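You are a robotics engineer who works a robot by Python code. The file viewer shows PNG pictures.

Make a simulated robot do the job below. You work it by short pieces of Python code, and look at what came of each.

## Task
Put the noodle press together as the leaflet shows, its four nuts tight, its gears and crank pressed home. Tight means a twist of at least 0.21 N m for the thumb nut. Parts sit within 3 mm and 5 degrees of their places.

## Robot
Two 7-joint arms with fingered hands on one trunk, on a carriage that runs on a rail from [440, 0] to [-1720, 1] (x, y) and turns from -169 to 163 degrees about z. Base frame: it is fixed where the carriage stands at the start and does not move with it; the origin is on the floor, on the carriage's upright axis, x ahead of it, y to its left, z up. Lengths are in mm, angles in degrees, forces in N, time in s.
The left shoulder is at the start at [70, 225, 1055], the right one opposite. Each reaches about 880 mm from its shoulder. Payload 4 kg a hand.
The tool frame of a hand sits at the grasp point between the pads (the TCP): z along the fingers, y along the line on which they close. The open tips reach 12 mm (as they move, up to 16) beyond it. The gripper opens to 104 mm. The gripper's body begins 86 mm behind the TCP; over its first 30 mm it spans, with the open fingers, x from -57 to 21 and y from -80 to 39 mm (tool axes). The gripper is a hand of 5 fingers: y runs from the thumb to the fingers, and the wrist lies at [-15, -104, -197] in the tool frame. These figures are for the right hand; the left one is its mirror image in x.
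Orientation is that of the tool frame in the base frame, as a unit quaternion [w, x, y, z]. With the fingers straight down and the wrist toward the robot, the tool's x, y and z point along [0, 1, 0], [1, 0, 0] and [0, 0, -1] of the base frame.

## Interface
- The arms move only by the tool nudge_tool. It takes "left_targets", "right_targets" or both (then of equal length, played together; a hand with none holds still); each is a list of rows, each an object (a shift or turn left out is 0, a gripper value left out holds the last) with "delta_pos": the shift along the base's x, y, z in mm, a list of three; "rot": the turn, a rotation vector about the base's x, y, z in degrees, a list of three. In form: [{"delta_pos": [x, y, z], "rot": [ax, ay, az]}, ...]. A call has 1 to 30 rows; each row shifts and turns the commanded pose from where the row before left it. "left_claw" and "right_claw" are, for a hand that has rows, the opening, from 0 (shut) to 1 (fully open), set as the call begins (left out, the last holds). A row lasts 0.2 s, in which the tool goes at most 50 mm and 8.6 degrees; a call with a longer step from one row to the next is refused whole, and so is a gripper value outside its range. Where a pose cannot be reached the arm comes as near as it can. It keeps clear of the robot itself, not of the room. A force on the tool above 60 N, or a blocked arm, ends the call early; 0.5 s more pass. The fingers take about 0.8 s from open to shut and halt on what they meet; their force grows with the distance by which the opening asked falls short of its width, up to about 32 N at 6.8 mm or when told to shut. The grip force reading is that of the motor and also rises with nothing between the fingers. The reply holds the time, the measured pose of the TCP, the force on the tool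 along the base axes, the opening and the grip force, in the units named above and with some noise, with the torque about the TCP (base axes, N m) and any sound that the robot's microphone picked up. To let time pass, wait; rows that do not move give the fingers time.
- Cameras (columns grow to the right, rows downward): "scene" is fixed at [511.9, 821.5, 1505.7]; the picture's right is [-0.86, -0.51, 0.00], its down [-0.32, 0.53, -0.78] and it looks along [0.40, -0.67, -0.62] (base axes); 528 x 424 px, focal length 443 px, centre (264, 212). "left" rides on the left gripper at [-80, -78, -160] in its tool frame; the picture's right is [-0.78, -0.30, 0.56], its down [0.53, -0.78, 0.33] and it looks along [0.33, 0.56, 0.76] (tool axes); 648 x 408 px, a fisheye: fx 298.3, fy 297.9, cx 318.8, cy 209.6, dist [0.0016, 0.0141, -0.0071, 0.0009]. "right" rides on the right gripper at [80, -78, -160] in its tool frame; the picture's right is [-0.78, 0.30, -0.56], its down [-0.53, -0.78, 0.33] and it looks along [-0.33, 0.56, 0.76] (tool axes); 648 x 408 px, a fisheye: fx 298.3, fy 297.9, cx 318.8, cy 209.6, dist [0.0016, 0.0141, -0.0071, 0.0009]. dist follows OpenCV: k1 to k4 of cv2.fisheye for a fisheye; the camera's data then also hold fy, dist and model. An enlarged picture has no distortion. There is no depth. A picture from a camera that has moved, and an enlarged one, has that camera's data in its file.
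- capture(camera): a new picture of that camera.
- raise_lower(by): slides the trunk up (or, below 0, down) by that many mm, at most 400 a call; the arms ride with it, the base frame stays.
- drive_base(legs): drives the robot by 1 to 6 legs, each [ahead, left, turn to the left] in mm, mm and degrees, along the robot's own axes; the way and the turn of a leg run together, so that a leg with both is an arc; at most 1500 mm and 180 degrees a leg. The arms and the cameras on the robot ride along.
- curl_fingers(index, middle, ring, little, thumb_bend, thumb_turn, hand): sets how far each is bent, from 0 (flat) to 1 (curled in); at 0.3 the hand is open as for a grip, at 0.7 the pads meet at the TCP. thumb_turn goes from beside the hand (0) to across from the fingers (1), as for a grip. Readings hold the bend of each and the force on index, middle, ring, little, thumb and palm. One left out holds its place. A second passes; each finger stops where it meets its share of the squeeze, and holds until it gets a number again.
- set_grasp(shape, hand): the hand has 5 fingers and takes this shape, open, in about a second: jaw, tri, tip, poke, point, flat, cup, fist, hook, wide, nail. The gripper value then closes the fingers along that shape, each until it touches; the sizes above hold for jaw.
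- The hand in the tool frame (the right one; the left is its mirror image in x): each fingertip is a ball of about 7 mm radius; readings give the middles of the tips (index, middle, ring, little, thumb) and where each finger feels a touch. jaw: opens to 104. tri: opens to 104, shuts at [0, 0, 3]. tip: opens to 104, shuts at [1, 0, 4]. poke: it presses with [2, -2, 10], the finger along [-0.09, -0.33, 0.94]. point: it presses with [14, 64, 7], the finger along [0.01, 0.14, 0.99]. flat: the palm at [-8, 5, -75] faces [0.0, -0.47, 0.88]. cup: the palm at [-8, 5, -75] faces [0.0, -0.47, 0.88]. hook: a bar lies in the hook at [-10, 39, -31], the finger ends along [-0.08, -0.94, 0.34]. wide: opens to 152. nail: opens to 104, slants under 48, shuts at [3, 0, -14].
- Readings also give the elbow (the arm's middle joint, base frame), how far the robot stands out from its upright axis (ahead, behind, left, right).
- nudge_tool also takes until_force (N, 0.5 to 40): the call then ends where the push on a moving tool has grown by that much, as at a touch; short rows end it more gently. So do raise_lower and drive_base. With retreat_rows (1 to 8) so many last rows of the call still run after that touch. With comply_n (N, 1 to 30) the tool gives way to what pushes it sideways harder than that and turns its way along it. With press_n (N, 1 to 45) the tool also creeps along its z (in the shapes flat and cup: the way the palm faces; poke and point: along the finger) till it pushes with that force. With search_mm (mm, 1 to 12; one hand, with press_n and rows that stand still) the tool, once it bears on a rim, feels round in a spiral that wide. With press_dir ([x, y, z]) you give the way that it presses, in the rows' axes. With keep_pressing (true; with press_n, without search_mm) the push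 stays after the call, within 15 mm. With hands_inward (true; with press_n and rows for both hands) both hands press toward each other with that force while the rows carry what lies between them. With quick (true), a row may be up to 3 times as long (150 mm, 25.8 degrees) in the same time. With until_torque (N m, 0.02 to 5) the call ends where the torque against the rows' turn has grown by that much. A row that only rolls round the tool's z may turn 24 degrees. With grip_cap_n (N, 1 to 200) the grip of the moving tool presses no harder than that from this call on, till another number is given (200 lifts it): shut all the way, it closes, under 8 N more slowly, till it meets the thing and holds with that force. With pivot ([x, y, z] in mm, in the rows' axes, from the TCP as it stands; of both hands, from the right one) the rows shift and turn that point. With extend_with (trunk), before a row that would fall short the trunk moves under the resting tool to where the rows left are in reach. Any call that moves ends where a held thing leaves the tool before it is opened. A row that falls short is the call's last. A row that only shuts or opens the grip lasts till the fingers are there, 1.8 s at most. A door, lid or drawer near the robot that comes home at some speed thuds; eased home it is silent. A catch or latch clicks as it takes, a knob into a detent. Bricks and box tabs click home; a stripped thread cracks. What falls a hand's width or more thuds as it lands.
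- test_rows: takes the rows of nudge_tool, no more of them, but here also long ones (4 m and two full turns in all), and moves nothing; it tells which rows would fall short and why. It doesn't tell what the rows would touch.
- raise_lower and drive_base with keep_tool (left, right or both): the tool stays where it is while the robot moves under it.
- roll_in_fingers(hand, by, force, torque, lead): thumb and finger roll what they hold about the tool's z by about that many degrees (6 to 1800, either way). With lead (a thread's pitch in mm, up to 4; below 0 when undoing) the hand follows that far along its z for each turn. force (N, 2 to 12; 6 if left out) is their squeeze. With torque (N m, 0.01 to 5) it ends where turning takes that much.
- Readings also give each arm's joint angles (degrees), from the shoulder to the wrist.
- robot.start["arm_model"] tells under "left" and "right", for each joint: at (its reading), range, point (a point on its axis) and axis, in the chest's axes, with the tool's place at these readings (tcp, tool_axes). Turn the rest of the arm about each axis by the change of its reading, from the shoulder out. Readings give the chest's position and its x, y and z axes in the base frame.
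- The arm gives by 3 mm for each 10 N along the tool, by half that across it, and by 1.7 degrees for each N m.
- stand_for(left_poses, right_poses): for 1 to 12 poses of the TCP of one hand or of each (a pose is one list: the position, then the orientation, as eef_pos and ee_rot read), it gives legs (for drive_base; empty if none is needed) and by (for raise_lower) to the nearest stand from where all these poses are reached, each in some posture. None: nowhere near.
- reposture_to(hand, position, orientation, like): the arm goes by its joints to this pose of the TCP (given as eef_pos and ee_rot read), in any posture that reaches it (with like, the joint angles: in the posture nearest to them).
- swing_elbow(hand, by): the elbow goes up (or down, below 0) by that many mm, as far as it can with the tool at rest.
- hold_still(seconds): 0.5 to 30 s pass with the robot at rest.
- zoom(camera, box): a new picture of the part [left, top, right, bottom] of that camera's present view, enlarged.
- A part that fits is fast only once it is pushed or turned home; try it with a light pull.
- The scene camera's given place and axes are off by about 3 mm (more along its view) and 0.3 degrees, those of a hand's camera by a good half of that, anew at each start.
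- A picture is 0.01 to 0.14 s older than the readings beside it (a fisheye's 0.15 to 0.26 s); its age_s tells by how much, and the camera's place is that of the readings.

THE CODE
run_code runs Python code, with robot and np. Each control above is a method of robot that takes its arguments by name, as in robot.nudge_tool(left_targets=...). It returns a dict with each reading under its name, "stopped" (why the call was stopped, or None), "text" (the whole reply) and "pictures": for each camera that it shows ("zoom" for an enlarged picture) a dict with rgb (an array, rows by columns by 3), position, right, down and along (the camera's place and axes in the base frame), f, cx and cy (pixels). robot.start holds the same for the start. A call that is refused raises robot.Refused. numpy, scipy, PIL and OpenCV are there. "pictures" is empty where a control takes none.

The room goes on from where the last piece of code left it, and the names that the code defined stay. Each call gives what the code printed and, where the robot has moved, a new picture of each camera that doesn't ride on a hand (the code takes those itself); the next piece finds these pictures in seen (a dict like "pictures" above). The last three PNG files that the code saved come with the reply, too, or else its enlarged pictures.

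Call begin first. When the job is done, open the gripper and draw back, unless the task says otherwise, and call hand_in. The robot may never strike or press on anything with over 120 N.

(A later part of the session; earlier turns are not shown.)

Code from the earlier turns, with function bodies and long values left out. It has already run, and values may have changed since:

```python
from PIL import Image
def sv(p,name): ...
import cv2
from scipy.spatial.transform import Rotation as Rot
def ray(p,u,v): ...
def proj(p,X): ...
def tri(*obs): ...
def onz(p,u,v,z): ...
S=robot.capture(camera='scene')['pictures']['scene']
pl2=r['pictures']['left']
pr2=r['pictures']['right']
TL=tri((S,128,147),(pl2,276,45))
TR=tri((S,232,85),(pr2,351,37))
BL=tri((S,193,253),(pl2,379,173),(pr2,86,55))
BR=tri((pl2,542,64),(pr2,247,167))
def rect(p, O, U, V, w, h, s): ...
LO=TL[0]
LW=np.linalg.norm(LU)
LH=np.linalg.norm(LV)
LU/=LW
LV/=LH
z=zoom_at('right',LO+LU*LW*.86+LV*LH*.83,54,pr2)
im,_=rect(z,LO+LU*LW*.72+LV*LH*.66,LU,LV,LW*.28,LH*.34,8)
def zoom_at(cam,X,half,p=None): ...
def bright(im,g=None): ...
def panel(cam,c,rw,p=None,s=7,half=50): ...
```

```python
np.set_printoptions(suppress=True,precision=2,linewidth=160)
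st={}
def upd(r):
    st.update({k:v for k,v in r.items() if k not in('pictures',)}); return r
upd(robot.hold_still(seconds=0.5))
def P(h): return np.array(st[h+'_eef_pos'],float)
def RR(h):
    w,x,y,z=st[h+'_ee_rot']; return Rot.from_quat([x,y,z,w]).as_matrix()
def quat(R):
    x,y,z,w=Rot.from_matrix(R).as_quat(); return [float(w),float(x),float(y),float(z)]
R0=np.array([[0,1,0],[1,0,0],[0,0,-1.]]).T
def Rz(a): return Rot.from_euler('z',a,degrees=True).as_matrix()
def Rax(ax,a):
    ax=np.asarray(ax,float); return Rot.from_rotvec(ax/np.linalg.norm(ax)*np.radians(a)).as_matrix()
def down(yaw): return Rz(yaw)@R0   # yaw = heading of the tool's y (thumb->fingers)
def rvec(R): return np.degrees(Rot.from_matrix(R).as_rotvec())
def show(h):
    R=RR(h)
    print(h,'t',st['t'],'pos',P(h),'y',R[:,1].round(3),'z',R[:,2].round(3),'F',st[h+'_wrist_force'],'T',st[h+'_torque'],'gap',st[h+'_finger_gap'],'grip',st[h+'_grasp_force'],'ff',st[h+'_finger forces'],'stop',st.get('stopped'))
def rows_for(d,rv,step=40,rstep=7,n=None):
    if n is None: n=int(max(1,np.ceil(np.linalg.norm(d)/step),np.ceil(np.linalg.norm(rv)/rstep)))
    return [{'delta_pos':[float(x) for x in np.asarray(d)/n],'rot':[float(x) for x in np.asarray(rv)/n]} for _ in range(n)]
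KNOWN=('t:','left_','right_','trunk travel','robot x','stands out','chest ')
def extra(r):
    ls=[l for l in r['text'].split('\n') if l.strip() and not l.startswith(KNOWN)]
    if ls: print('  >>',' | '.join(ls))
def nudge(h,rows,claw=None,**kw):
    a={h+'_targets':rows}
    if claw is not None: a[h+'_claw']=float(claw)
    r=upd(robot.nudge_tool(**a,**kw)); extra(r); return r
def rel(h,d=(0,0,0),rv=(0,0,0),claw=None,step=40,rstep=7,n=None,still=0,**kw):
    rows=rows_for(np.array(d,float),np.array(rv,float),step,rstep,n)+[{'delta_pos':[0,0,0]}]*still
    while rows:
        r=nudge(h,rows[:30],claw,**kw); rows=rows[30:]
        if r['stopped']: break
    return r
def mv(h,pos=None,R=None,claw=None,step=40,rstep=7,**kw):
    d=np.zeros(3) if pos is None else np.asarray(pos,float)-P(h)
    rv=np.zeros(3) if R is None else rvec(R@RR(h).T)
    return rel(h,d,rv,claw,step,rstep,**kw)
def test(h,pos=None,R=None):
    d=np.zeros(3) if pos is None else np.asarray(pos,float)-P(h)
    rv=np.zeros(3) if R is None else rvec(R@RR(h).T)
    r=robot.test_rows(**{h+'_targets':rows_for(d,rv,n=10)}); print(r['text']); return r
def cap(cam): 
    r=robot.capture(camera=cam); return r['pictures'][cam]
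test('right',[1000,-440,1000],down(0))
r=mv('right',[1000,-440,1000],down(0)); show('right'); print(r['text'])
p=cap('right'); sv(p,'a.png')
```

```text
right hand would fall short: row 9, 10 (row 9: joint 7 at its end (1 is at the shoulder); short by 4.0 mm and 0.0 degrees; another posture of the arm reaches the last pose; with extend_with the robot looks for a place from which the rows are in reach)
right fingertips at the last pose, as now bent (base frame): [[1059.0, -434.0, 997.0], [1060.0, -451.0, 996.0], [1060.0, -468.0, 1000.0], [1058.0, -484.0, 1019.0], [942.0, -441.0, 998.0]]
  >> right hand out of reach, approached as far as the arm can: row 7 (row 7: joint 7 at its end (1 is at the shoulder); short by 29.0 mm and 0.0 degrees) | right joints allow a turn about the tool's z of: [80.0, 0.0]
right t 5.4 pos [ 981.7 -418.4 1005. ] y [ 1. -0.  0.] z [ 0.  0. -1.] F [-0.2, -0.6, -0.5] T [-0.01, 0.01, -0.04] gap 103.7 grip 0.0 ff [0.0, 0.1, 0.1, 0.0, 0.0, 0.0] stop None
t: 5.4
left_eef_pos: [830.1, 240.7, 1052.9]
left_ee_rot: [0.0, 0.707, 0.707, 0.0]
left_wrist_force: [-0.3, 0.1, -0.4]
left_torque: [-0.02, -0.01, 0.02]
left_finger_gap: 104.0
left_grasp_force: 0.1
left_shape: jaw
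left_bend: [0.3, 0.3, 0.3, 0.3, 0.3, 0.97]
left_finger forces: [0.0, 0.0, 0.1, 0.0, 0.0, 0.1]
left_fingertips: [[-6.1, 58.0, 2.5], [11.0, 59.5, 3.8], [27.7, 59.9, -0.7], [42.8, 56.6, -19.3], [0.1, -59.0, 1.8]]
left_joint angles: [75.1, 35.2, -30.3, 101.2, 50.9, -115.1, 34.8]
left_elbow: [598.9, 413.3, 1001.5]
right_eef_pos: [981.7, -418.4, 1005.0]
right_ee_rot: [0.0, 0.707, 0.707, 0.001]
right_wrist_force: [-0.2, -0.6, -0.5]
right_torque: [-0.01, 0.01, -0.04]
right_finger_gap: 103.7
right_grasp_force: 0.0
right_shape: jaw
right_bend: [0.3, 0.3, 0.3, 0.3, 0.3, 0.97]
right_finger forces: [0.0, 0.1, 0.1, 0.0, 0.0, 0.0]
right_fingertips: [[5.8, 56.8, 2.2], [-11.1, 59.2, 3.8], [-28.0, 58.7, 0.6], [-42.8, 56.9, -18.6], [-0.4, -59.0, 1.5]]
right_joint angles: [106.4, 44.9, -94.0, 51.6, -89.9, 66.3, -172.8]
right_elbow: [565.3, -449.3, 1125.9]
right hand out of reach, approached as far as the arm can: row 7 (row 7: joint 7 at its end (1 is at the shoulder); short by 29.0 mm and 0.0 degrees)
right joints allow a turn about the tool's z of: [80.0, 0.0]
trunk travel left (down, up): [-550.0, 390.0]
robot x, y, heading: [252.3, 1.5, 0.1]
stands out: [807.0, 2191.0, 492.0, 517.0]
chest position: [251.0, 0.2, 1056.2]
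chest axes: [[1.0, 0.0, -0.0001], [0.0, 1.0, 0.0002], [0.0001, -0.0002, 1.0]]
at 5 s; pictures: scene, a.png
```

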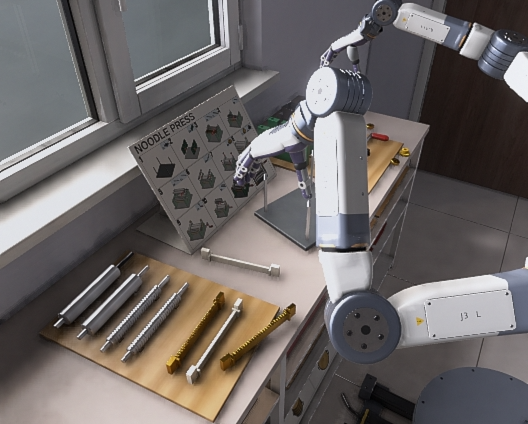

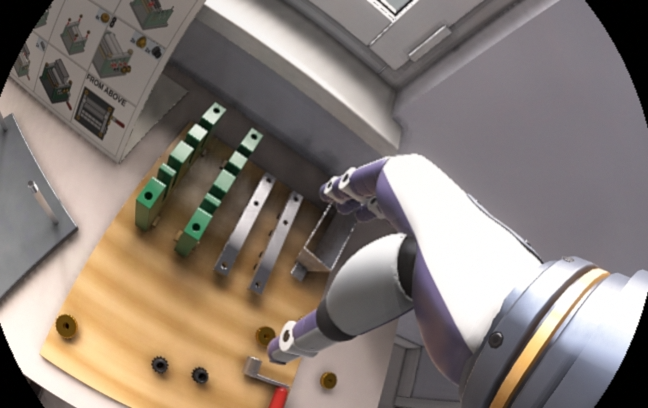

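```python
from scipy.optimize import least_squares
AM=robot.start['arm_model']
def fk_local(h,q,allpts=False):
    m=AM[h];R=np.eye(3);t=np.zeros(3);pts=[]
    for i in range(7):
        a=np.array(m['axis'][i]);p=np.array(m['point'][i])
        pts.append(R@p+t)
        Ri=Rot.from_rotvec(a/np.linalg.norm(a)*np.radians(q[i]-m['at'][i])).as_matrix()
        t=R@(p-Ri@p)+t;R=R@Ri
    X=R@np.array(m['tcp'])+t; Rt=R@np.array(m['tool_axes']).T
    return (X,Rt,np.array(pts)) if allpts else (X,Rt)
def chest(): return np.array(st['chest position']),np.array(st['chest axes']).T
def fk(h,q,ch=None):
    c,Rc=ch if ch is not None else chest();X,R,pts=fk_local(h,q,True);return Rc@X+c,Rc@R,pts@Rc.T+c
for h in('left','right'):
    X,R,pts=fk(h,st[h+'_joint angles']);print(X,P(h),rvec(R@RR(h).T),pts[3],pts[5])
def ik(h,pos,R,q0,ch=None,w=0.02):
    rg=np.array(AM[h]['range']);mid=rg.mean(1);hw=(rg[:,1]-rg[:,0])/2
    def f(q):
        X,Rt,_=fk(h,q,ch);return np.r_[X-pos,rvec(Rt@R.T)*5,w*20*((q-mid)/hw)**3]
    s=least_squares(f,np.clip(q0,rg[:,0]+1,rg[:,1]-1),bounds=(rg[:,0],rg[:,1]),max_nfev=60)
    e=np.linalg.norm(f(s.x)[:6]);marg=np.minimum(s.x-rg[:,0],rg[:,1]-s.x)
    return s.x,e,marg.min()
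def iks(h,pos,R,ch=None):
    out=[]
    for q0 in ([70,35,-30,100,50,-90,30],[70,35,-30,100,-130,90,-150],[70,35,-30,100,-130,90,150],[70,35,-30,100,130,90,-90],[70,35,-30,100,-50,-90,90],[70,35,-30,100,0,60,0]):
        q,e,m=ik(h,np.array(pos,float),R,np.array(q0,float),ch)
        if e<2 and not any(np.abs(q-o[0]).max()<10 for o in out): out.append((q,m))
    return out
def pik(h,pos,R,ch=None):
    for q,m in iks(h,pos,R,ch): print('   ',q.round(0),'margin',round(m),'elbow',fk(h,q,ch)[2][3].round(0))
for yaw in (-45,0,45,90,135):
    print(yaw);pik('right',[950,-300,850],down(yaw))
from PIL import ImageDraw
def ortho(cam,cx,cy,z,wx,wy,s=4,tile=60,p=None,grid=10,zs=None):
    # top view: image right = -Y, image up = +X
    if p is None: p=cap(cam)
    O=np.array([cx+wx/2,cy+wy/2,z]);U=np.array([0,-1.,0]);V=np.array([-1.,0,0])
    im,uv=rect(p,O,U,V,wy,wx,s)
    if zs is None:
        zs=[];H,W=p['rgb'].shape[:2]
        u0,u1=max(0,uv[...,0].min()),min(W,uv[...,0].max());v0,v1=max(0,uv[...,1].min()),min(H,uv[...,1].max())
        stp=tile*1.3
        nu=int(np.ceil((u1-u0)/stp));nv=int(np.ceil((v1-v0)/stp))
        for i in range(nu):
            for j in range(nv):
                u=u0+(i+.5)*(u1-u0)/nu;v=v0+(j+.5)*(v1-v0)/nv
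                if not ((np.abs(uv[...,0]-u)<stp/2)&(np.abs(uv[...,1]-v)<stp/2)).any(): continue
                l=int(np.clip(u-tile,0,W-2*tile));t=int(np.clip(v-tile,0,H-2*tile))
                zs.append(robot.zoom(camera=cam,box=[l,t,l+2*tile,t+2*tile])['pictures']['zoom'])
    best=np.full(im.shape[:2],1e9)
    for zp in zs:
        i2,uv2=rect(zp,O,U,V,wy,wx,s);Hh,Ww=zp['rgb'].shape[:2]
        d=np.maximum(np.abs(uv2[...,0]-Ww/2)/Ww,np.abs(uv2[...,1]-Hh/2)/Hh)
        m=(d<0.495)&(d<best);im[m]=i2[m];best[m]=d[m]
    I=Image.fromarray(im);D=ImageDraw.Draw(I)
    if grid:
        for x in np.arange(np.ceil((cx-wx/2)/grid)*grid,cx+wx/2,grid):
            v=(O[0]-x)*s
            D.line([(0,v),(8,v)],fill=(255,0,0));
            if x%(2*grid)==0: D.text((10,v-5),str(int(x)),fill=(255,0,0))
            for y in np.arange(np.ceil((cy-wy/2)/grid)*grid,cy+wy/2,grid):
                u=(O[1]-y)*s; D.point([(u,v),(u+1,v),(u,v+1),(u-1,v),(u,v-1)],fill=(0,90,255))
        for y in np.arange(np.ceil((cy-wy/2)/grid)*grid,cy+wy/2,grid):
            u=(O[1]-y)*s;D.line([(u,0),(u,8)],fill=(255,0,0))
            if y%(2*grid)==0: D.text((u-10,10),str(int(y)),fill=(255,0,0))
    return I,zs
pR1=p
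I,zR1=ortho('right',980,-390,760,420,380,s=3,p=p);I.save('a.png');print(len(zR1),p['position'])
```

```text
[ 830.05  242.41 1052.89] [ 830.1  240.7 1052.9] [0.01 0.07 0.05] [ 599.48  412.96 1000.01] [ 725.82  257.32 1250.28]
[ 982.05 -417.91 1003.91] [ 981.7 -418.4 1005. ] [ 0.07 -0.    0.07] [ 565.92 -450.66 1126.74] [ 877.38 -433.66 1201.02]
-45
    [ 71.  34. -59.  76.  33. -96.  73.] margin 19 elbow [ 600. -400.  971.]
    [  80.   37.  -74.   76. -137.   91. -100.] margin 24 elbow [ 601. -414. 1011.]
    [  53.   -6.   10.   76.  145.   95. -153.] margin 17 elbow [ 603. -193.  868.]
    [  57.   21.  -29.   76.    7. -102.   55.] margin 13 elbow [ 600. -339.  898.]
    [  98.   37. -105.   76. -118.   79.  -91.] margin 36 elbow [ 602. -414. 1091.]
0
    [ 61.  39. -42.  80.  46. -78.  24.] margin 37 elbow [ 566. -429.  938.]
    [  68.   44.  -56.   80. -127.   72. -151.] margin 21 elbow [ 564. -448.  971.]
    [  86.   48.  -85.   80. -114.   60. -143.] margin 29 elbow [ 562. -465. 1040.]
45
    [ 68.  39. -45.  61.  80. -75. -34.] margin 40 elbow [ 580. -427.  966.]
    [ 69.  40. -47.  61. -99.  74. 147.] margin 25 elbow [ 579. -430.  970.]
    [ 106.   41. -125.   61.  139.  -46.  -45.] margin 22 elbow [ 579. -438. 1120.]
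    [ 72.  42. -56.  61.  87. -71. -33.] margin 44 elbow [ 577. -439.  987.]
    [ 88.  45. -88.  61. -72.  58. 145.] margin 27 elbow [ 574. -453. 1048.]
90
135
19 [ 903.4 -338.4 1164.1]
at 5 s; pictures: a.png
```

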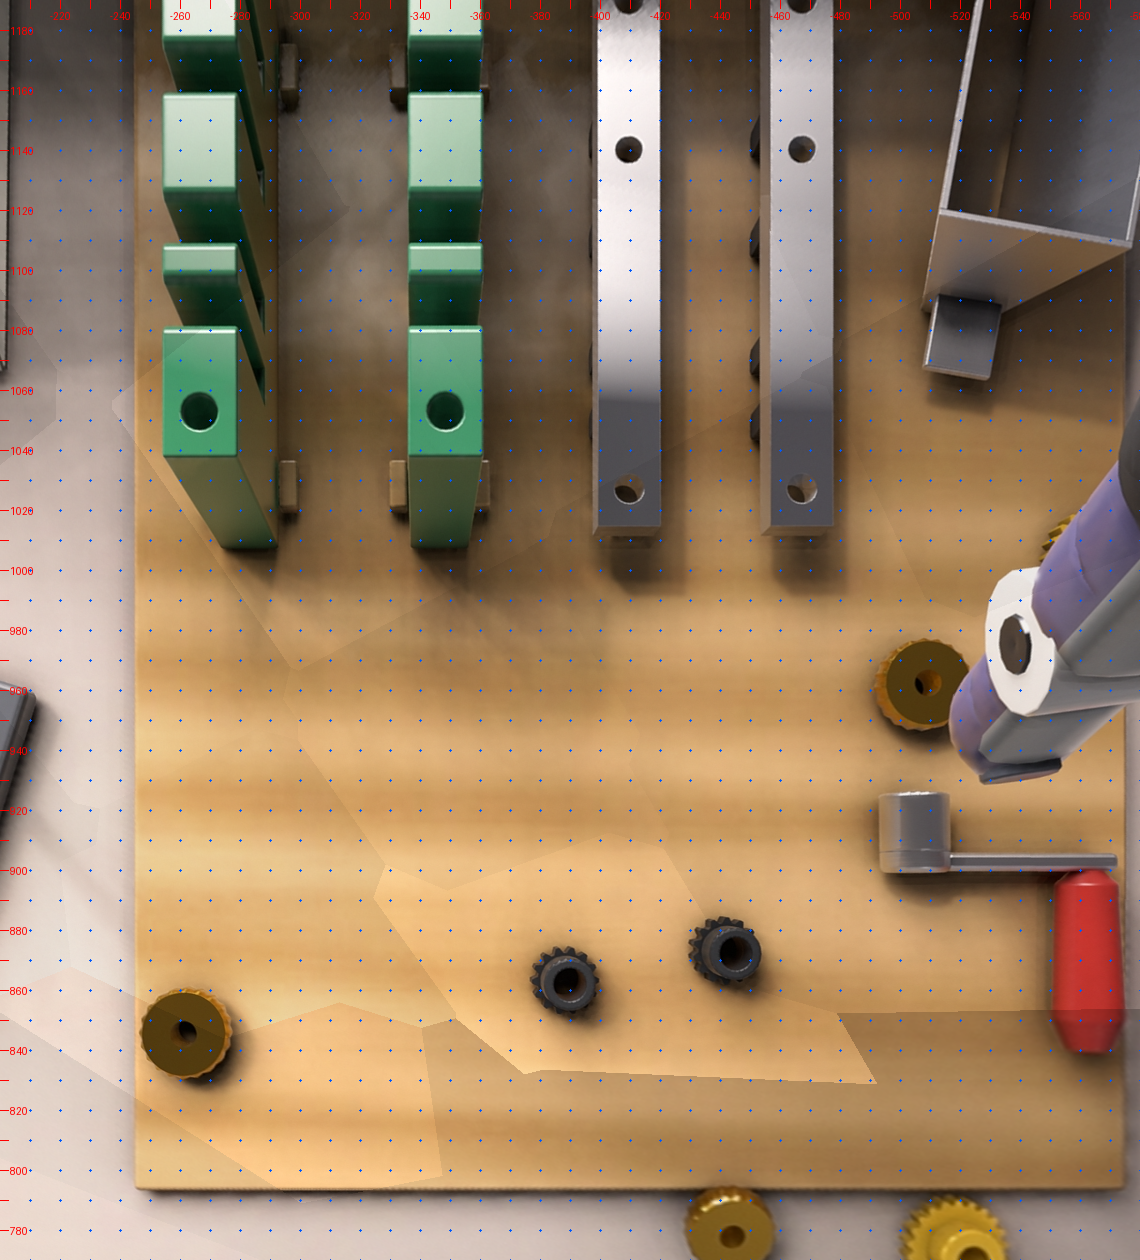

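```python
mv('right',[880,-400,1100]);show('right')
pik('right',[880,-400,1100],down(0))
q,e,m=ik('right',np.array([880,-400,1100.]),down(0),np.array([70,35,-30,100,50,-90,30.]));print(q,e,m)
r=upd(robot.reposture_to(hand='right',position=[880,-400,1100],orientation=quat(down(0)),like=[float(x) for x in q]));extra(r);show('right');print(st['right_joint angles'])
```

```text
>> right joints allow a turn about the tool's z of: [110.0, 0.0]
right t 6.7 pos [ 880.4 -400.  1099.8] y [1. 0. 0.] z [ 0.  0. -1.] F [0.5, 0.0, 0.0] T [0.0, 0.03, 0.0] gap 103.7 grip 0.0 ff [0.0, 0.0, 0.0, 0.0, 0.1, 0.0] stop None
    [ 96.  52. -54.  75.  69. -95.  16.] margin 20 elbow [ 540. -483. 1091.]
    [  99.   54.  -60.   75. -107.   93. -163.] margin 9 elbow [ 532. -488. 1101.]
    [ 117.   56.  -89.   75.  -93.   82. -161.] margin 11 elbow [ 503. -497. 1150.]
[ 96.    52.19 -53.55  74.83  69.26 -95.34  15.69] 0.0031618199089044757 19.662444042931966
right t 12.3 pos [ 880.1 -400.  1099.6] y [ 1. -0.  0.] z [ 0.  0. -1.] F [0.1, 0.5, 0.0] T [-0.01, -0.02, -0.01] gap 103.7 grip 0.0 ff [0.0, 0.0, 0.0, 0.0, 0.1, 0.0] stop None
[96.7, 51.9, -53.7, 74.3, 69.3, -95.7, 15.6]
at 12 s; pictures: scene
```

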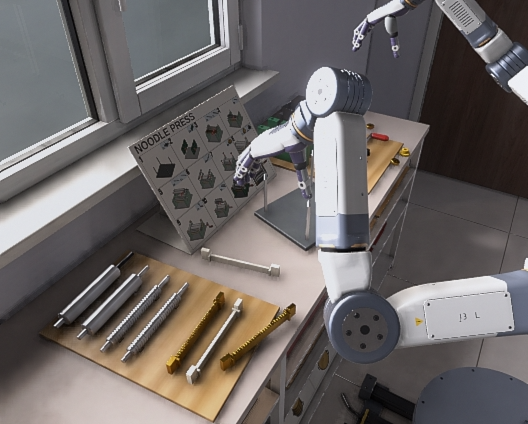

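```python
r=upd(robot.drive_base(legs=[[170,0,0]]));extra(r);print(st['robot x, y, heading'],st['stands out'],st['stopped']);show('left');show('right')
mv('left',[1060,520,1000],down(0));show('left');print(st['left_joint angles'])
pL1=cap('left');sv(pL1,'b.png')
I,zL1=ortho('left',980,440,765,460,420,s=2.8,p=pL1);I.save('a.png');print(len(zL1),pL1['position'])
```

```text
[422.8, -0.0, 0.0] [706.0, 2362.0, 491.0, 558.0] None
left t 14.2 pos [1001.4  242.2 1052.5] y [1. 0. 0.] z [ 0.  0. -1.] F [-0.6, 0.0, 0.0] T [-0.03, 0.02, -0.02] gap 104.0 grip 0.0 ff [0.1, 0.1, 0.1, 0.1, 0.0, 0.1] stop None
right t 14.2 pos [1051.2 -399.7 1098.5] y [ 1. -0.  0.] z [ 0.  0. -1.] F [0.2, -0.8, -1.0] T [0.01, 0.03, 0.01] gap 103.7 grip 0.2 ff [0.1, 0.0, 0.1, 0.0, 0.0, 0.2] stop None
  >> left joints allow a turn about the tool's z of: [50.0, -120.0]
left t 16.3 pos [1061.2  519.6 1000.3] y [1. 0. 0.] z [ 0. -0. -1.] F [-0.2, 0.5, -0.9] T [0.0, -0.02, 0.02] gap 104.0 grip 0.1 ff [0.0, 0.1, 0.0, 0.0, 0.0, 0.0] stop None
[75.7, 55.8, -33.3, 65.9, 62.1, -88.6, -3.1]
19 [ 981.   440.3 1159.2]
at 16 s; pictures: scene, b.png, a.png
```

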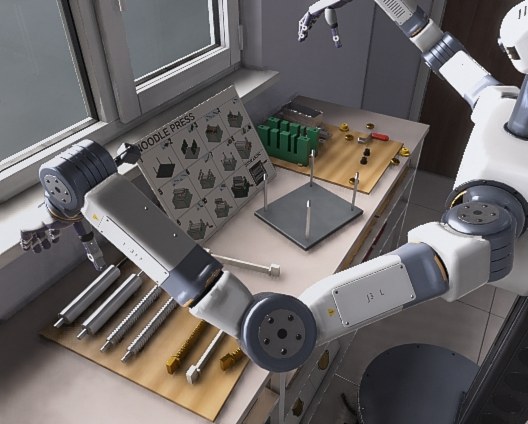

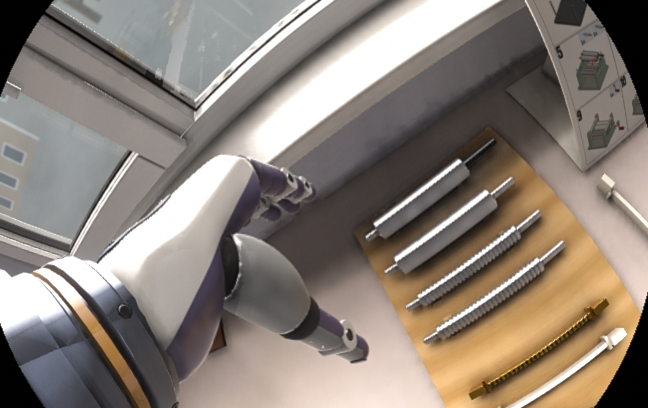

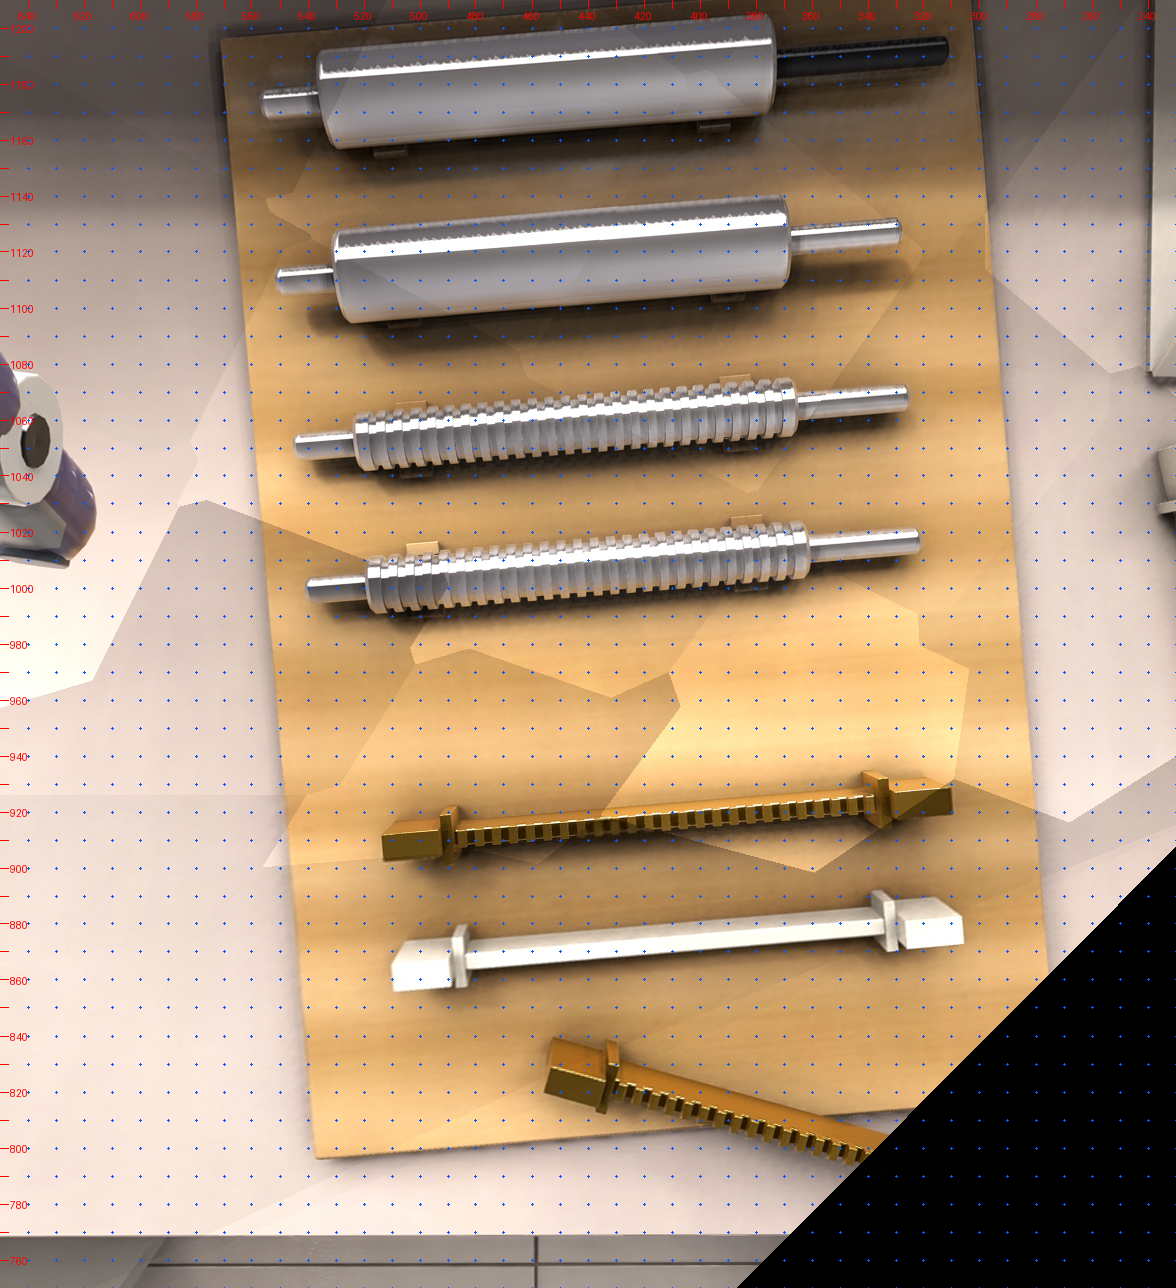

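```python
mv('left',[900,400,1020],down(0));show('left')
mv('right',[900+78,-50-80,1000],down(0));show('right');print(st['right_joint angles'])
for i in range(6):
    r=robot.capture(camera='right');p=r['pictures']['right'];print(p['position'],np.round(p['along'],4).tolist(),r.get('right_eef_pos'))
for i in range(4):
    r=upd(robot.hold_still(seconds=0.5));print(r['right_eef_pos'],r['right_ee_rot'],r['right_wrist_force'],r['chest position']);p=cap('right');print('   ',p['position'],np.round(p['along'],4).tolist())
pB1=cap('right');sv(pB1,'b.png')
I,zB1=ortho('right',905,-60,758,320,320,s=3.5,p=pB1);I.save('a.png')
```

```text
>> left joints allow a turn about the tool's z of: [110.0, -40.0]
left t 18.0 pos [ 897.9  401.  1019.8] y [1. 0. 0.] z [ 0.  0. -1.] F [0.3, 0.1, -0.3] T [-0.05, 0.02, 0.02] gap 104.0 grip 0.0 ff [0.1, 0.1, 0.0, 0.0, 0.0, 0.1] stop None
  >> right joints allow a turn about the tool's z of: [140.0, -170.0]
right t 20.0 pos [ 977.4 -131.2 1000.9] y [ 1. -0.  0.] z [ 0. -0. -1.] F [0.5, -0.3, -0.4] T [-0.01, -0.01, -0.02] gap 103.7 grip 0.1 ff [0.0, 0.1, 0.0, 0.0, 0.1, 0.1] stop None
[88.1, 36.5, -60.7, 109.1, 61.7, -102.6, 61.4]
[ 899.4  -51.2 1160. ] [0.5561, -0.3359, -0.7602] None
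[ 899.4  -51.2 1160. ] [0.5561, -0.3359, -0.7602] None
[ 899.4  -51.2 1160. ] [0.5561, -0.3359, -0.7602] None
[ 899.4  -51.2 1160. ] [0.5561, -0.3359, -0.7602] None
[ 899.4  -51.2 1160. ] [0.5561, -0.3359, -0.7602] None
[ 899.4  -51.2 1160. ] [0.5561, -0.3359, -0.7602] None
[977.1, -130.2, 1000.8] [0.001, 0.708, 0.706, 0.001] [-0.6, 0.4, -0.5] [421.8, -0.6, 1048.6]
    [ 900.7  -51.1 1160.2] [0.5559, -0.3342, -0.7611]
[977.1, -130.2, 1000.9] [0.001, 0.708, 0.706, 0.001] [-0.1, -0.4, -0.7] [421.8, -0.5, 1048.6]
    [ 900.8  -51.1 1160.3] [0.5559, -0.3342, -0.7611]
[977.1, -130.2, 1000.9] [0.001, 0.708, 0.706, 0.001] [0.4, 0.0, 0.1] [421.8, -0.5, 1048.6]
    [ 900.8  -51.1 1160.3] [0.556, -0.3343, -0.761]
[977.2, -130.2, 1000.9] [0.001, 0.708, 0.706, 0.001] [0.0, -1.0, -0.4] [421.8, -0.5, 1048.6]
    [ 900.8  -51.1 1160.3] [0.556, -0.3343, -0.761]
at 22 s; pictures: scene, b.png, a.png
```

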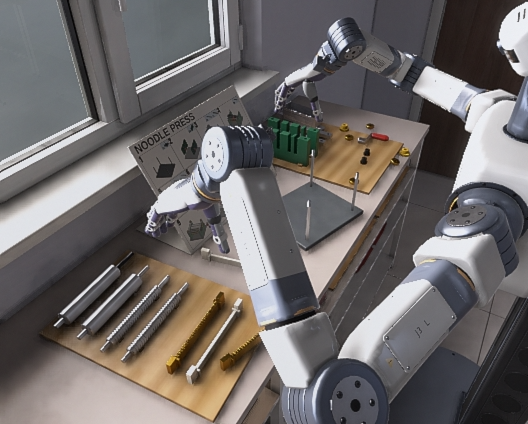

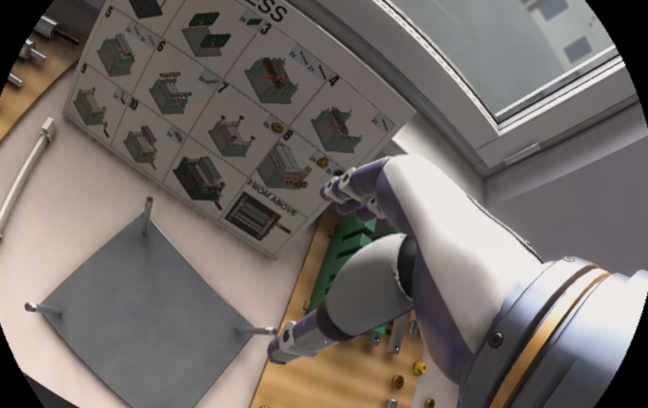

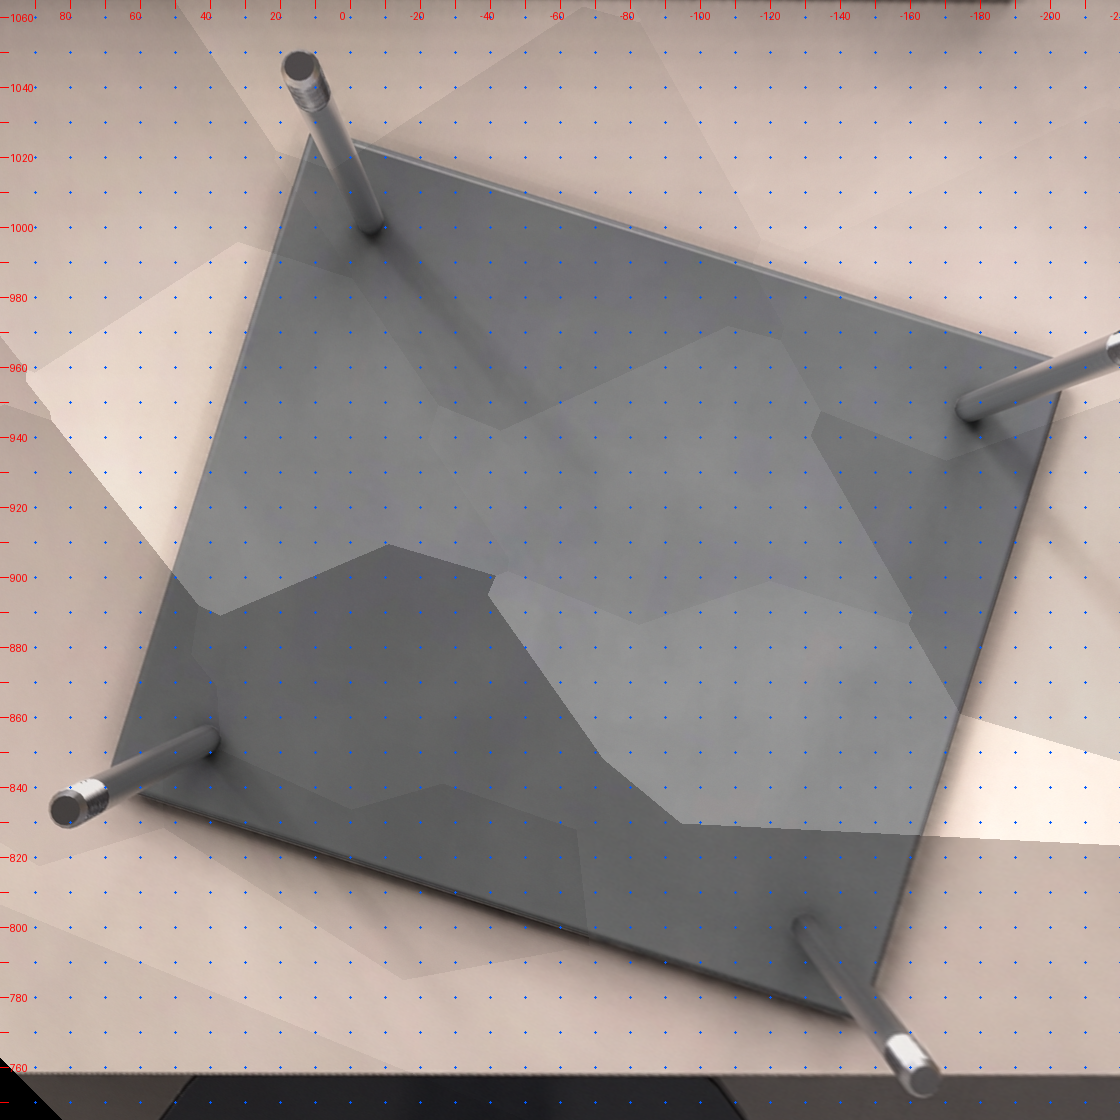

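```python
def settle(t=0.5): return upd(robot.hold_still(seconds=t))
posts0=np.array([[853.5,41,874],[1000,-6,874],[947.5,-177,874],[800,-130,874.]])
calib=[]
def hidden(cam,p,X):
    u,v=proj(p,X)
    if not(20<u<628 and 8<v<400) or np.hypot(u-319,v-210)>335: return True
    return False
def view(cam,pts,half=40):
    settle();p=cap(cam);d={'cam':cam,'p':p,'z':{},'tcp':P(cam),'R':RR(cam)}
    for i,X in enumerate(pts):
        if not hidden(cam,p,X): d['z'][i]=zoom_at(cam,X,half,p)
    calib.append(d);return d
def patch(zp,X,w=24,s=10):
    X=np.asarray(X,float)
    return rect(zp,X+[w/2,w/2,0],np.array([0,-1.,0]),np.array([-1.,0,0]),w,w,s)[0]
def montage(rows,name='a.png'):
    h,w=[x for r in rows for x in r if x is not None][0].shape[:2]
    n=max(len(r) for r in rows);M=np.zeros((h*len(rows),w*n,3),np.uint8)
    for i,r in enumerate(rows):
        for j,x in enumerate(r):
            if x is not None: M[i*h:(i+1)*h,j*w:(j+1)*w]=x
    Image.fromarray(M).save(name)
view('right',posts0)
for pos,R in [([930,-260,960],down(0)),([900,-220,970],down(45)),([950,-160,1000],down(85)),([880,-200,1000],down(-35)),([900,-200,980],Rax([1,0,0],25)@down(20)),([880,-200,980],Rax([0,1,0],-25)@down(10))]:
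    r=mv('right',pos,R);view('right',posts0);print(P('right'),st['right_joint angles'])
montage([[patch(d['z'][i],posts0[i],20,10) if i in d['z'] else None for d in calib] for i in range(4)])
```

```text
>> right joints allow a turn about the tool's z of: [140.0, -210.0]
[ 930.7 -260.3  960.1] [77.4, 62.1, -54.4, 122.2, 67.1, -92.6, 52.1]
  >> right joints allow a turn about the tool's z of: [180.0, -170.0]
[ 902.  -220.8  970.8] [74.3, 63.3, -48.8, 118.3, 91.2, -80.6, 8.3]
  >> right joints allow a turn about the tool's z of: [220.0, -120.0]
[ 947.6 -159.3  998.5] [80.8, 42.6, -50.7, 92.4, 106.3, -92.6, -32.2]
  >> right joints allow a turn about the tool's z of: [100.0, -260.0]
[ 879.6 -200.8 1000.5] [110.0, 47.3, -82.4, 126.0, 78.2, -113.5, 105.6]
  >> right joints allow a turn about the tool's z of: [140.0, -200.0]
[ 901.7 -200.4  980.2] [93.7, 76.2, -77.2, 124.1, 94.5, -53.4, 38.8]
  >> right hand out of reach, approached as far as the arm can: row 6 (row 6: joint 4 at its end (1 is at the shoulder); short by 4.0 mm and 6.0 degrees) | right joints allow a turn about the tool's z of: [0.0, -240.0]
[ 885.7 -199.3  979.6] [96.1, 73.0, -77.6, 143.8, 54.4, -70.4, 65.7]
at 38 s; pictures: scene, a.png
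```

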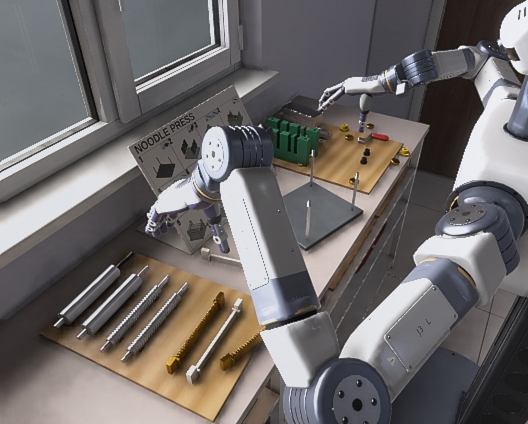

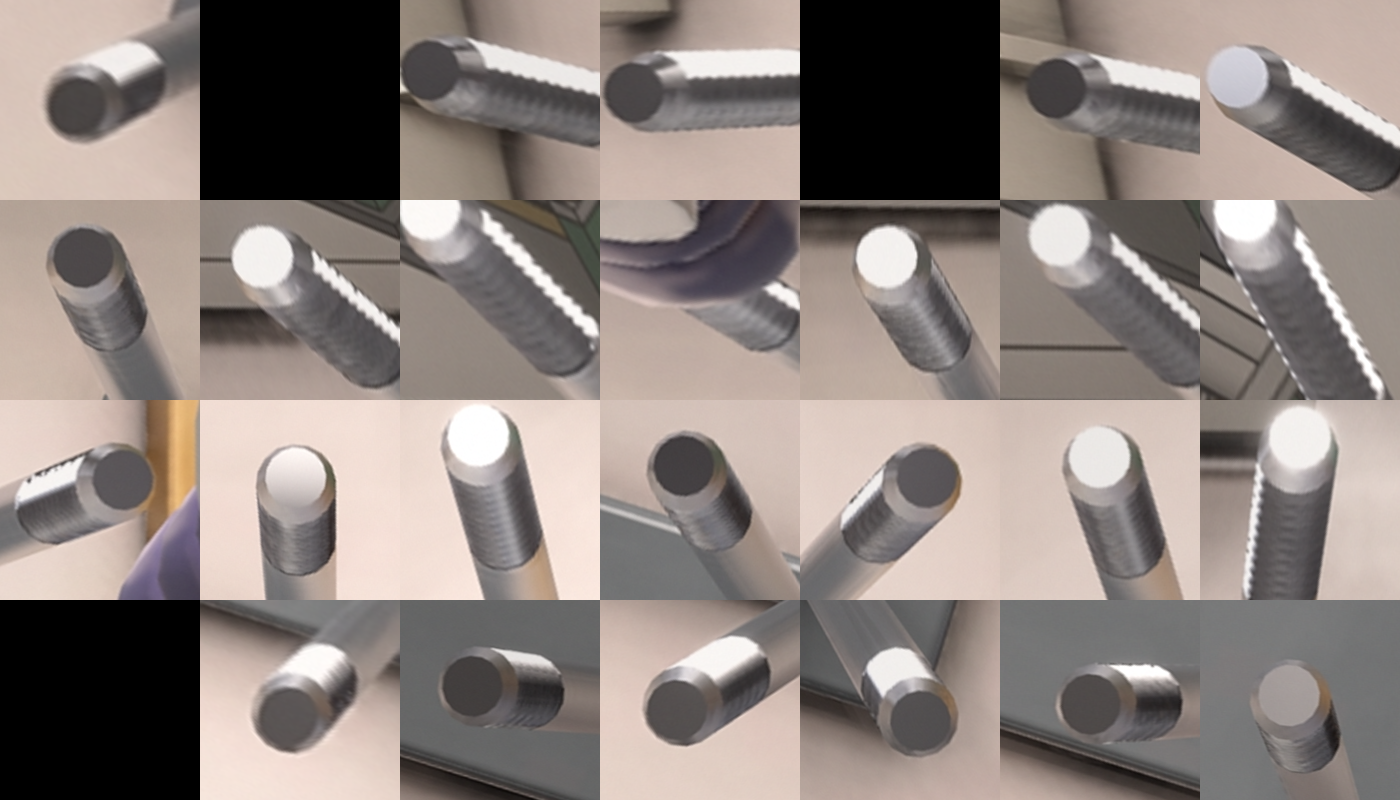

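```python
pk={(0,0):(78,105),(0,2):(431,70),(0,3):(634,92),(0,5):(1057,88),(0,6):(1238,77),
(1,0):(84,257),(1,1):(263,257),(1,2):(431,211),(1,4):(887,257),(1,5):(1060,236),(1,6):(1246,207),
(2,0):(121,480),(2,1):(296,477),(2,2):(478,435),(2,3):(684,465),(2,4):(927,477),(2,5):(1100,458),(2,6):(1300,438),
(3,1):(288,717),(3,2):(472,685),(3,3):(676,711),(3,4):(919,721),(3,5):(1090,704),(3,6):(1291,696)}
OBS=[]
def addobs(pk,views,pts,w=20,s=10):
    for (i,j),(u,v) in pk.items():
        u-=j*w*s;v-=i*w*s
        X=pts[i]+[w/2-v/s,w/2-u/s,0];zp=views[j]['z'][i]
        d=X-zp['position'];d/=np.linalg.norm(d)
        Rc=np.array([zp['right'],zp['down'],zp['along']]).T
        OBS.append((views[j]['cam'],i,np.array(zp['position']),Rc,Rc.T@d,j))
addobs(pk,calib,posts0)
mv('right',[950,-450,1020],down(0))
posts1=posts0+[0,0,5]
n0=len(calib)
for pos,R in [([1000,100,1020],down(0)),([950,150,970],down(0)),([920,100,970],down(-45)),([950,60,1000],down(-85)),([930,80,1020],down(25)),([930,100,980],Rax([1,0,0],-25)@down(-20)),([930,80,980],Rax([0,1,0],-18)@down(-10))]:
    r=mv('left',pos,R);view('left',posts1);print(P('left'),st['left_joint angles'])
montage([[patch(d['z'][i],posts1[i],20,10) if i in d['z'] else None for d in calib[n0:]] for i in range(4)])
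```

```text
>> right joints allow a turn about the tool's z of: [140.0, -100.0]
  >> left joints allow a turn about the tool's z of: [140.0, -120.0]
[1000.4   99.1 1020.8] [90.2, 29.9, -62.0, 101.7, 60.2, -102.4, 60.6]
  >> left joints allow a turn about the tool's z of: [210.0, -140.0]
[950.  149.  971.7] [82.6, 42.2, -60.3, 117.8, 60.5, -101.3, 64.2]
  >> left joints allow a turn about the tool's z of: [180.0, -180.0]
[919.3 101.3 968.6] [79.1, 43.7, -55.9, 116.5, 78.9, -83.4, 23.6]
  >> left joints allow a turn about the tool's z of: [120.0, -220.0]
[950.4  58.1 998.8] [82.0, 29.8, -53.0, 91.7, 99.0, -89.4, -22.8]
  >> left joints allow a turn about the tool's z of: [240.0, -110.0]
[ 929.5   82.5 1020.8] [110.9, 27.8, -84.4, 110.3, 76.3, -107.5, 101.7]
  >> left joints allow a turn about the tool's z of: [210.0, -130.0]
[929.7  99.7 978.5] [92.4, 57.9, -77.5, 122.2, 78.0, -55.4, 58.0]
  >> left joints allow a turn about the tool's z of: [240.0, -130.0]
[932.2  80.1 981. ] [102.9, 40.8, -86.4, 130.1, 50.9, -85.5, 79.3]
at 58 s; pictures: scene, a.png
```

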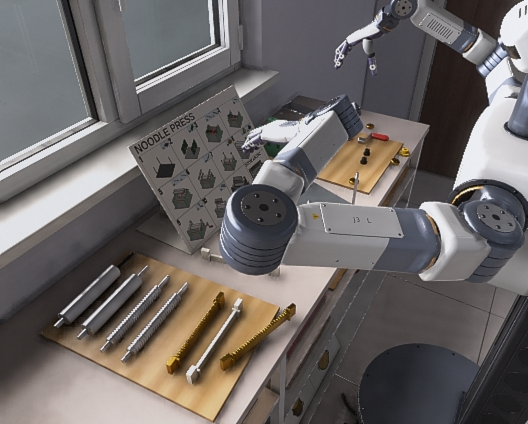

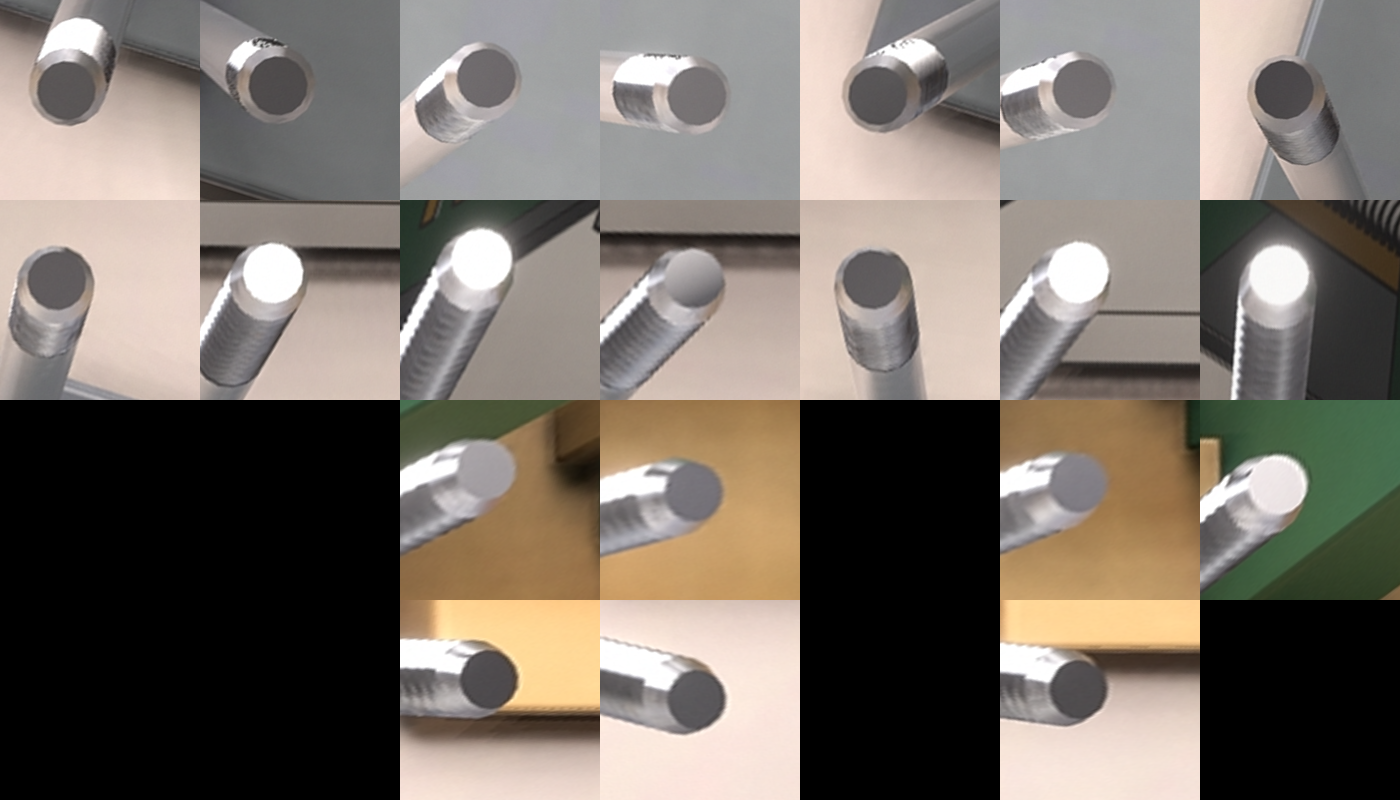

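```python
pk2={(0,0):(67,90),(0,1):(277,86),(0,2):(486,78),(0,3):(696,95),(0,4):(878,96),(0,5):(1082,88),(0,6):(1284,89),
(1,0):(56,280),(1,1):(273,273),(1,2):(482,259),(1,3):(695,278),(1,4):(877,280),(1,5):(1079,271),(1,6):(1279,275),
(2,2):(486,470),(2,3):(693,492),(2,5):(1078,483),(2,6):(1277,485),
(3,2):(489,680),(3,3):(696,700),(3,5):(1078,690)}
addobs(pk2,calib[n0:],posts1)
def resid(x,pr=True):
    pts=x[:12].reshape(4,3);C={'right':x[12:18],'left':x[18:24]};out=[]
    for cam,i,c,Rc,dc,j in OBS:
        k=C[cam];o=c+Rc@k[:3];d=Rc@Rot.from_rotvec(np.radians(k[3:])).apply(dc)
        v=pts[i]-o;out.append(v-d*(v@d))
    out=np.array(out)
    if not pr: return out
    return np.r_[out.ravel()/0.3,x[12:15]/1.5,x[15:18]/0.2,x[18:21]/1.5,x[21:24]/0.2]
s=least_squares(resid,np.r_[posts1.ravel(),np.zeros(12)])
print(s.x[:12].reshape(4,3));print(s.x[12:18],s.x[18:]);e=resid(s.x,False)
for o,ee in zip(OBS,e): print(o[0],o[5],o[1],ee)
print(np.sqrt((e**2).sum(1).mean()))
pp=s.x[:12].reshape(4,3);print([np.linalg.norm(pp[i]-pp[(i+1)%4]) for i in range(4)])
```

```text
[[ 853.16   42.11  878.11]
 [1001.43   -4.48  878.38]
 [ 948.07 -175.92  878.24]
 [ 799.42 -129.51  878.05]]
[-0.74  0.81  1.55  0.08 -0.26  0.02] [ 1.9   0.3  -1.23 -0.03 -0.1  -0.  ]
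right 0 0 [-0.21  0.02  0.07]
right 2 0 [-0.64  0.01 -0.26]
right 3 0 [0.07 0.45 0.35]
right 5 0 [0.41 0.05 0.25]
right 6 0 [ 0.68 -0.78 -0.38]
right 0 1 [-0.16 -0.04 -0.1 ]
right 1 1 [0.76 0.46 0.85]
right 2 1 [-0.37 -0.01 -0.44]
right 4 1 [-0.14  0.77  0.22]
right 5 1 [0.04 0.06 0.22]
right 6 1 [ 0.13 -0.79 -0.47]
right 0 2 [-0.21 -0.56  0.19]
right 1 2 [ 0.89 -0.03  0.35]
right 2 2 [-0.64 -0.48 -0.52]
right 3 2 [-0.03  0.85  0.12]
right 4 2 [-0.03  0.77 -0.23]
right 5 2 [0.04 0.29 0.13]
right 6 2 [-0.07 -0.79  0.  ]
right 1 3 [ 0.26 -0.02 -0.05]
right 2 3 [-1.   -0.45 -0.23]
right 3 3 [0.27 0.53 0.11]
right 4 3 [-0.09  0.82 -0.08]
right 5 3 [0.3  0.01 0.05]
right 6 3 [ 0.29 -0.51  0.02]
left 0 0 [ 0.13 -0.9  -0.19]
left 1 0 [-0.36  0.27  0.1 ]
left 2 0 [-0.77 -0.18 -0.12]
left 3 0 [ 0.5  -0.27  0.16]
left 4 0 [0.1  0.48 0.12]
left 5 0 [ 0.13  0.33 -0.09]
left 6 0 [-0.03  0.6   0.09]
left 0 1 [ 0.56 -1.61  0.19]
left 1 1 [-0.14  0.15 -0.  ]
left 2 1 [-0.85 -0.41 -0.55]
left 3 1 [0.13 0.03 0.19]
left 4 1 [-0.06  0.82  0.05]
left 5 1 [-0.18  0.25 -0.24]
left 6 1 [0.26 0.36 0.15]
left 2 2 [-0.87 -0.14 -0.3 ]
left 3 2 [0.62 0.07 0.2 ]
left 5 2 [ 0.09  0.13 -0.18]
left 6 2 [ 0.24 -0.12  0.19]
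left 2 3 [-0.84  0.01  0.07]
left 3 3 [ 0.77 -0.31  0.15]
left 5 3 [ 0.07 -0.07 -0.01]
0.7288257044260958
[np.float64(155.41188964569463), np.float64(179.55047664674424), np.float64(155.7259811116715), np.float64(179.83603193164086)]
at 58 s; pictures: none, as the robot has not moved
```

```python
POST=s.x[:12].reshape(4,3).copy();CAL={'right':s.x[12:18].copy(),'left':s.x[18:24].copy()}
def fix(p,cam):
    if cam=='scene' or p.get('fixed'): return p
    p=dict(p);Rc=np.array([p['right'],p['down'],p['along']]).T;k=CAL[cam]
    p['position']=np.array(p['position'])+Rc@k[:3];Rn=Rc@Rot.from_rotvec(np.radians(k[3:])).as_matrix()
    p['right'],p['down'],p['along']=Rn.T;p['fixed']=True;p['cam']=cam
    p['tcp']=P(cam);p['R']=RR(cam);return p
def cap(cam): return fix(robot.capture(camera=cam)['pictures'][cam],cam)
def zbox(cam,box): return fix(robot.zoom(camera=cam,box=[int(b) for b in box])['pictures']['zoom'],cam)
def zoom_at(cam,X,half,p=None):
    if p is None: p=cap(cam)
    u,v=proj(p,X); H,W=p['rgb'].shape[:2]; hh=half*H/W if cam=='scene' else half
    l=int(round(np.clip(u-half,0,W-2*half)));t=int(round(np.clip(v-hh,0,H-2*hh)))
    return zbox(cam,[l,t,int(l+2*half),int(round(t+2*hh))])
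def look(cam,X,w,name=None,p=None,up=(0,0,1),px=700):
    # upright pinhole view centred on X, w mm wide at X's distance
    if p is None: p=cap(cam)
    X=np.asarray(X,float);d=X-p['position'];D=np.linalg.norm(d);a=d/D
    half=int(np.clip(p['f']*w/2/D*1.5,20,200))
    zp=zoom_at(cam,X,half,p)
    r=np.cross(a,up);r/=np.linalg.norm(r);dn=np.cross(a,r)
    im,uv=rect(zp,X-r*w/2-dn*w/2,r,dn,w,w,px/w)
    im0,_=rect(p,X-r*w/2-dn*w/2,r,dn,w,w,px/w)
    Hh,Ww=zp['rgb'].shape[:2];m=(uv[...,0]<1)|(uv[...,1]<1)|(uv[...,0]>Ww-2)|(uv[...,1]>Hh-2);im[m]=im0[m]
    v={'rgb':im,'position':p['position'],'right':r,'down':dn,'along':a,'f':D*px/w,'cx':px/2-.5,'cy':px/2-.5,'tcp':p.get('tcp'),'R':p.get('R')}
    if name: sv(v,name)
    return v
def row(ims,name):
    ims=[i['rgb'] if isinstance(i,dict) else np.asarray(i) for i in ims];h=max(i.shape[0] for i in ims)
    Image.fromarray(np.hstack([np.pad(i,((0,h-i.shape[0]),(0,0),(0,0))) for i in ims])).save(name)
BC=POST.mean(0);YAW=-17.36
E1=np.array([np.cos(np.radians(YAW)),np.sin(np.radians(YAW)),0]);E2=np.array([-E1[1],E1[0],0]);EZ=np.array([0,0,1.])
def W(a,b,z): return np.array([BC[0],BC[1],0])+a*E1+b*E2+z*EZ
def Wi(X): d=np.asarray(X)-[BC[0],BC[1],0];return np.array([d@E1,d@E2,d[2]])
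print([Wi(x) for x in POST])
mv('left',[950,200,1000],down(-50));mv('right',[950,-150,1050],down(0));settle()
ims=[]
for sh in('jaw','tri','tip','nail'):
    upd(robot.set_grasp(shape=sh,hand='right'));rel('right',claw=0.2,still=3);print(sh,st['right_fingertips'],st['right_finger_gap'],st['right_bend'])
    ims.append(look('left',P('right')+[-20,0,60],220,px=600))
row(ims[:2],'a.png');row(ims[2:],'b.png')
```

```text
[array([-77.74,  89.96, 878.11]), array([ 77.67,  89.74, 878.38]), array([ 77.9 , -89.81, 878.24]), array([-77.83, -89.88, 878.05])]
  >> left joints allow a turn about the tool's z of: [150.0, -190.0]
  >> right joints allow a turn about the tool's z of: [140.0, -170.0]
  >> right joints allow a turn about the tool's z of: [140.0, -170.0]
jaw [[6.1, 17.1, 3.9], [-9.9, 17.1, 4.2], [-26.8, 18.1, 0.4], [-43.9, 19.3, -12.3], [0.9, -17.6, 2.4]] 20.6 [0.62, 0.62, 0.62, 0.62, 0.62, 1.0]
  >> right joints allow a turn about the tool's z of: [140.0, -170.0]
tri [[9.2, 16.8, 3.8], [-9.2, 17.0, 3.8], [-24.5, -6.5, -55.2], [-36.0, -7.6, -62.2], [-1.1, -18.1, 3.3]] 20.9 [0.62, 0.62, 0.95, 0.96, 0.62, 1.0]
  >> right joints allow a turn about the tool's z of: [140.0, -170.0]
tip [[0.0, 17.7, 3.7], [-9.5, -3.5, -46.9], [-25.5, -6.8, -56.1], [-35.9, -7.3, -62.0], [0.6, -17.9, 2.6]] 20.9 [0.62, 0.93, 0.95, 0.96, 0.62, 1.0]
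  >> right joints allow a turn about the tool's z of: [140.0, -170.0]
nail [[3.0, 17.2, -14.1], [-9.5, -3.5, -46.9], [-24.3, -7.2, -55.1], [-35.9, -7.3, -62.0], [2.1, -17.6, -15.3]] 20.1 [0.72, 0.93, 0.95, 0.96, 0.5, 1.0]
at 76 s; pictures: scene, a.png, b.png
```

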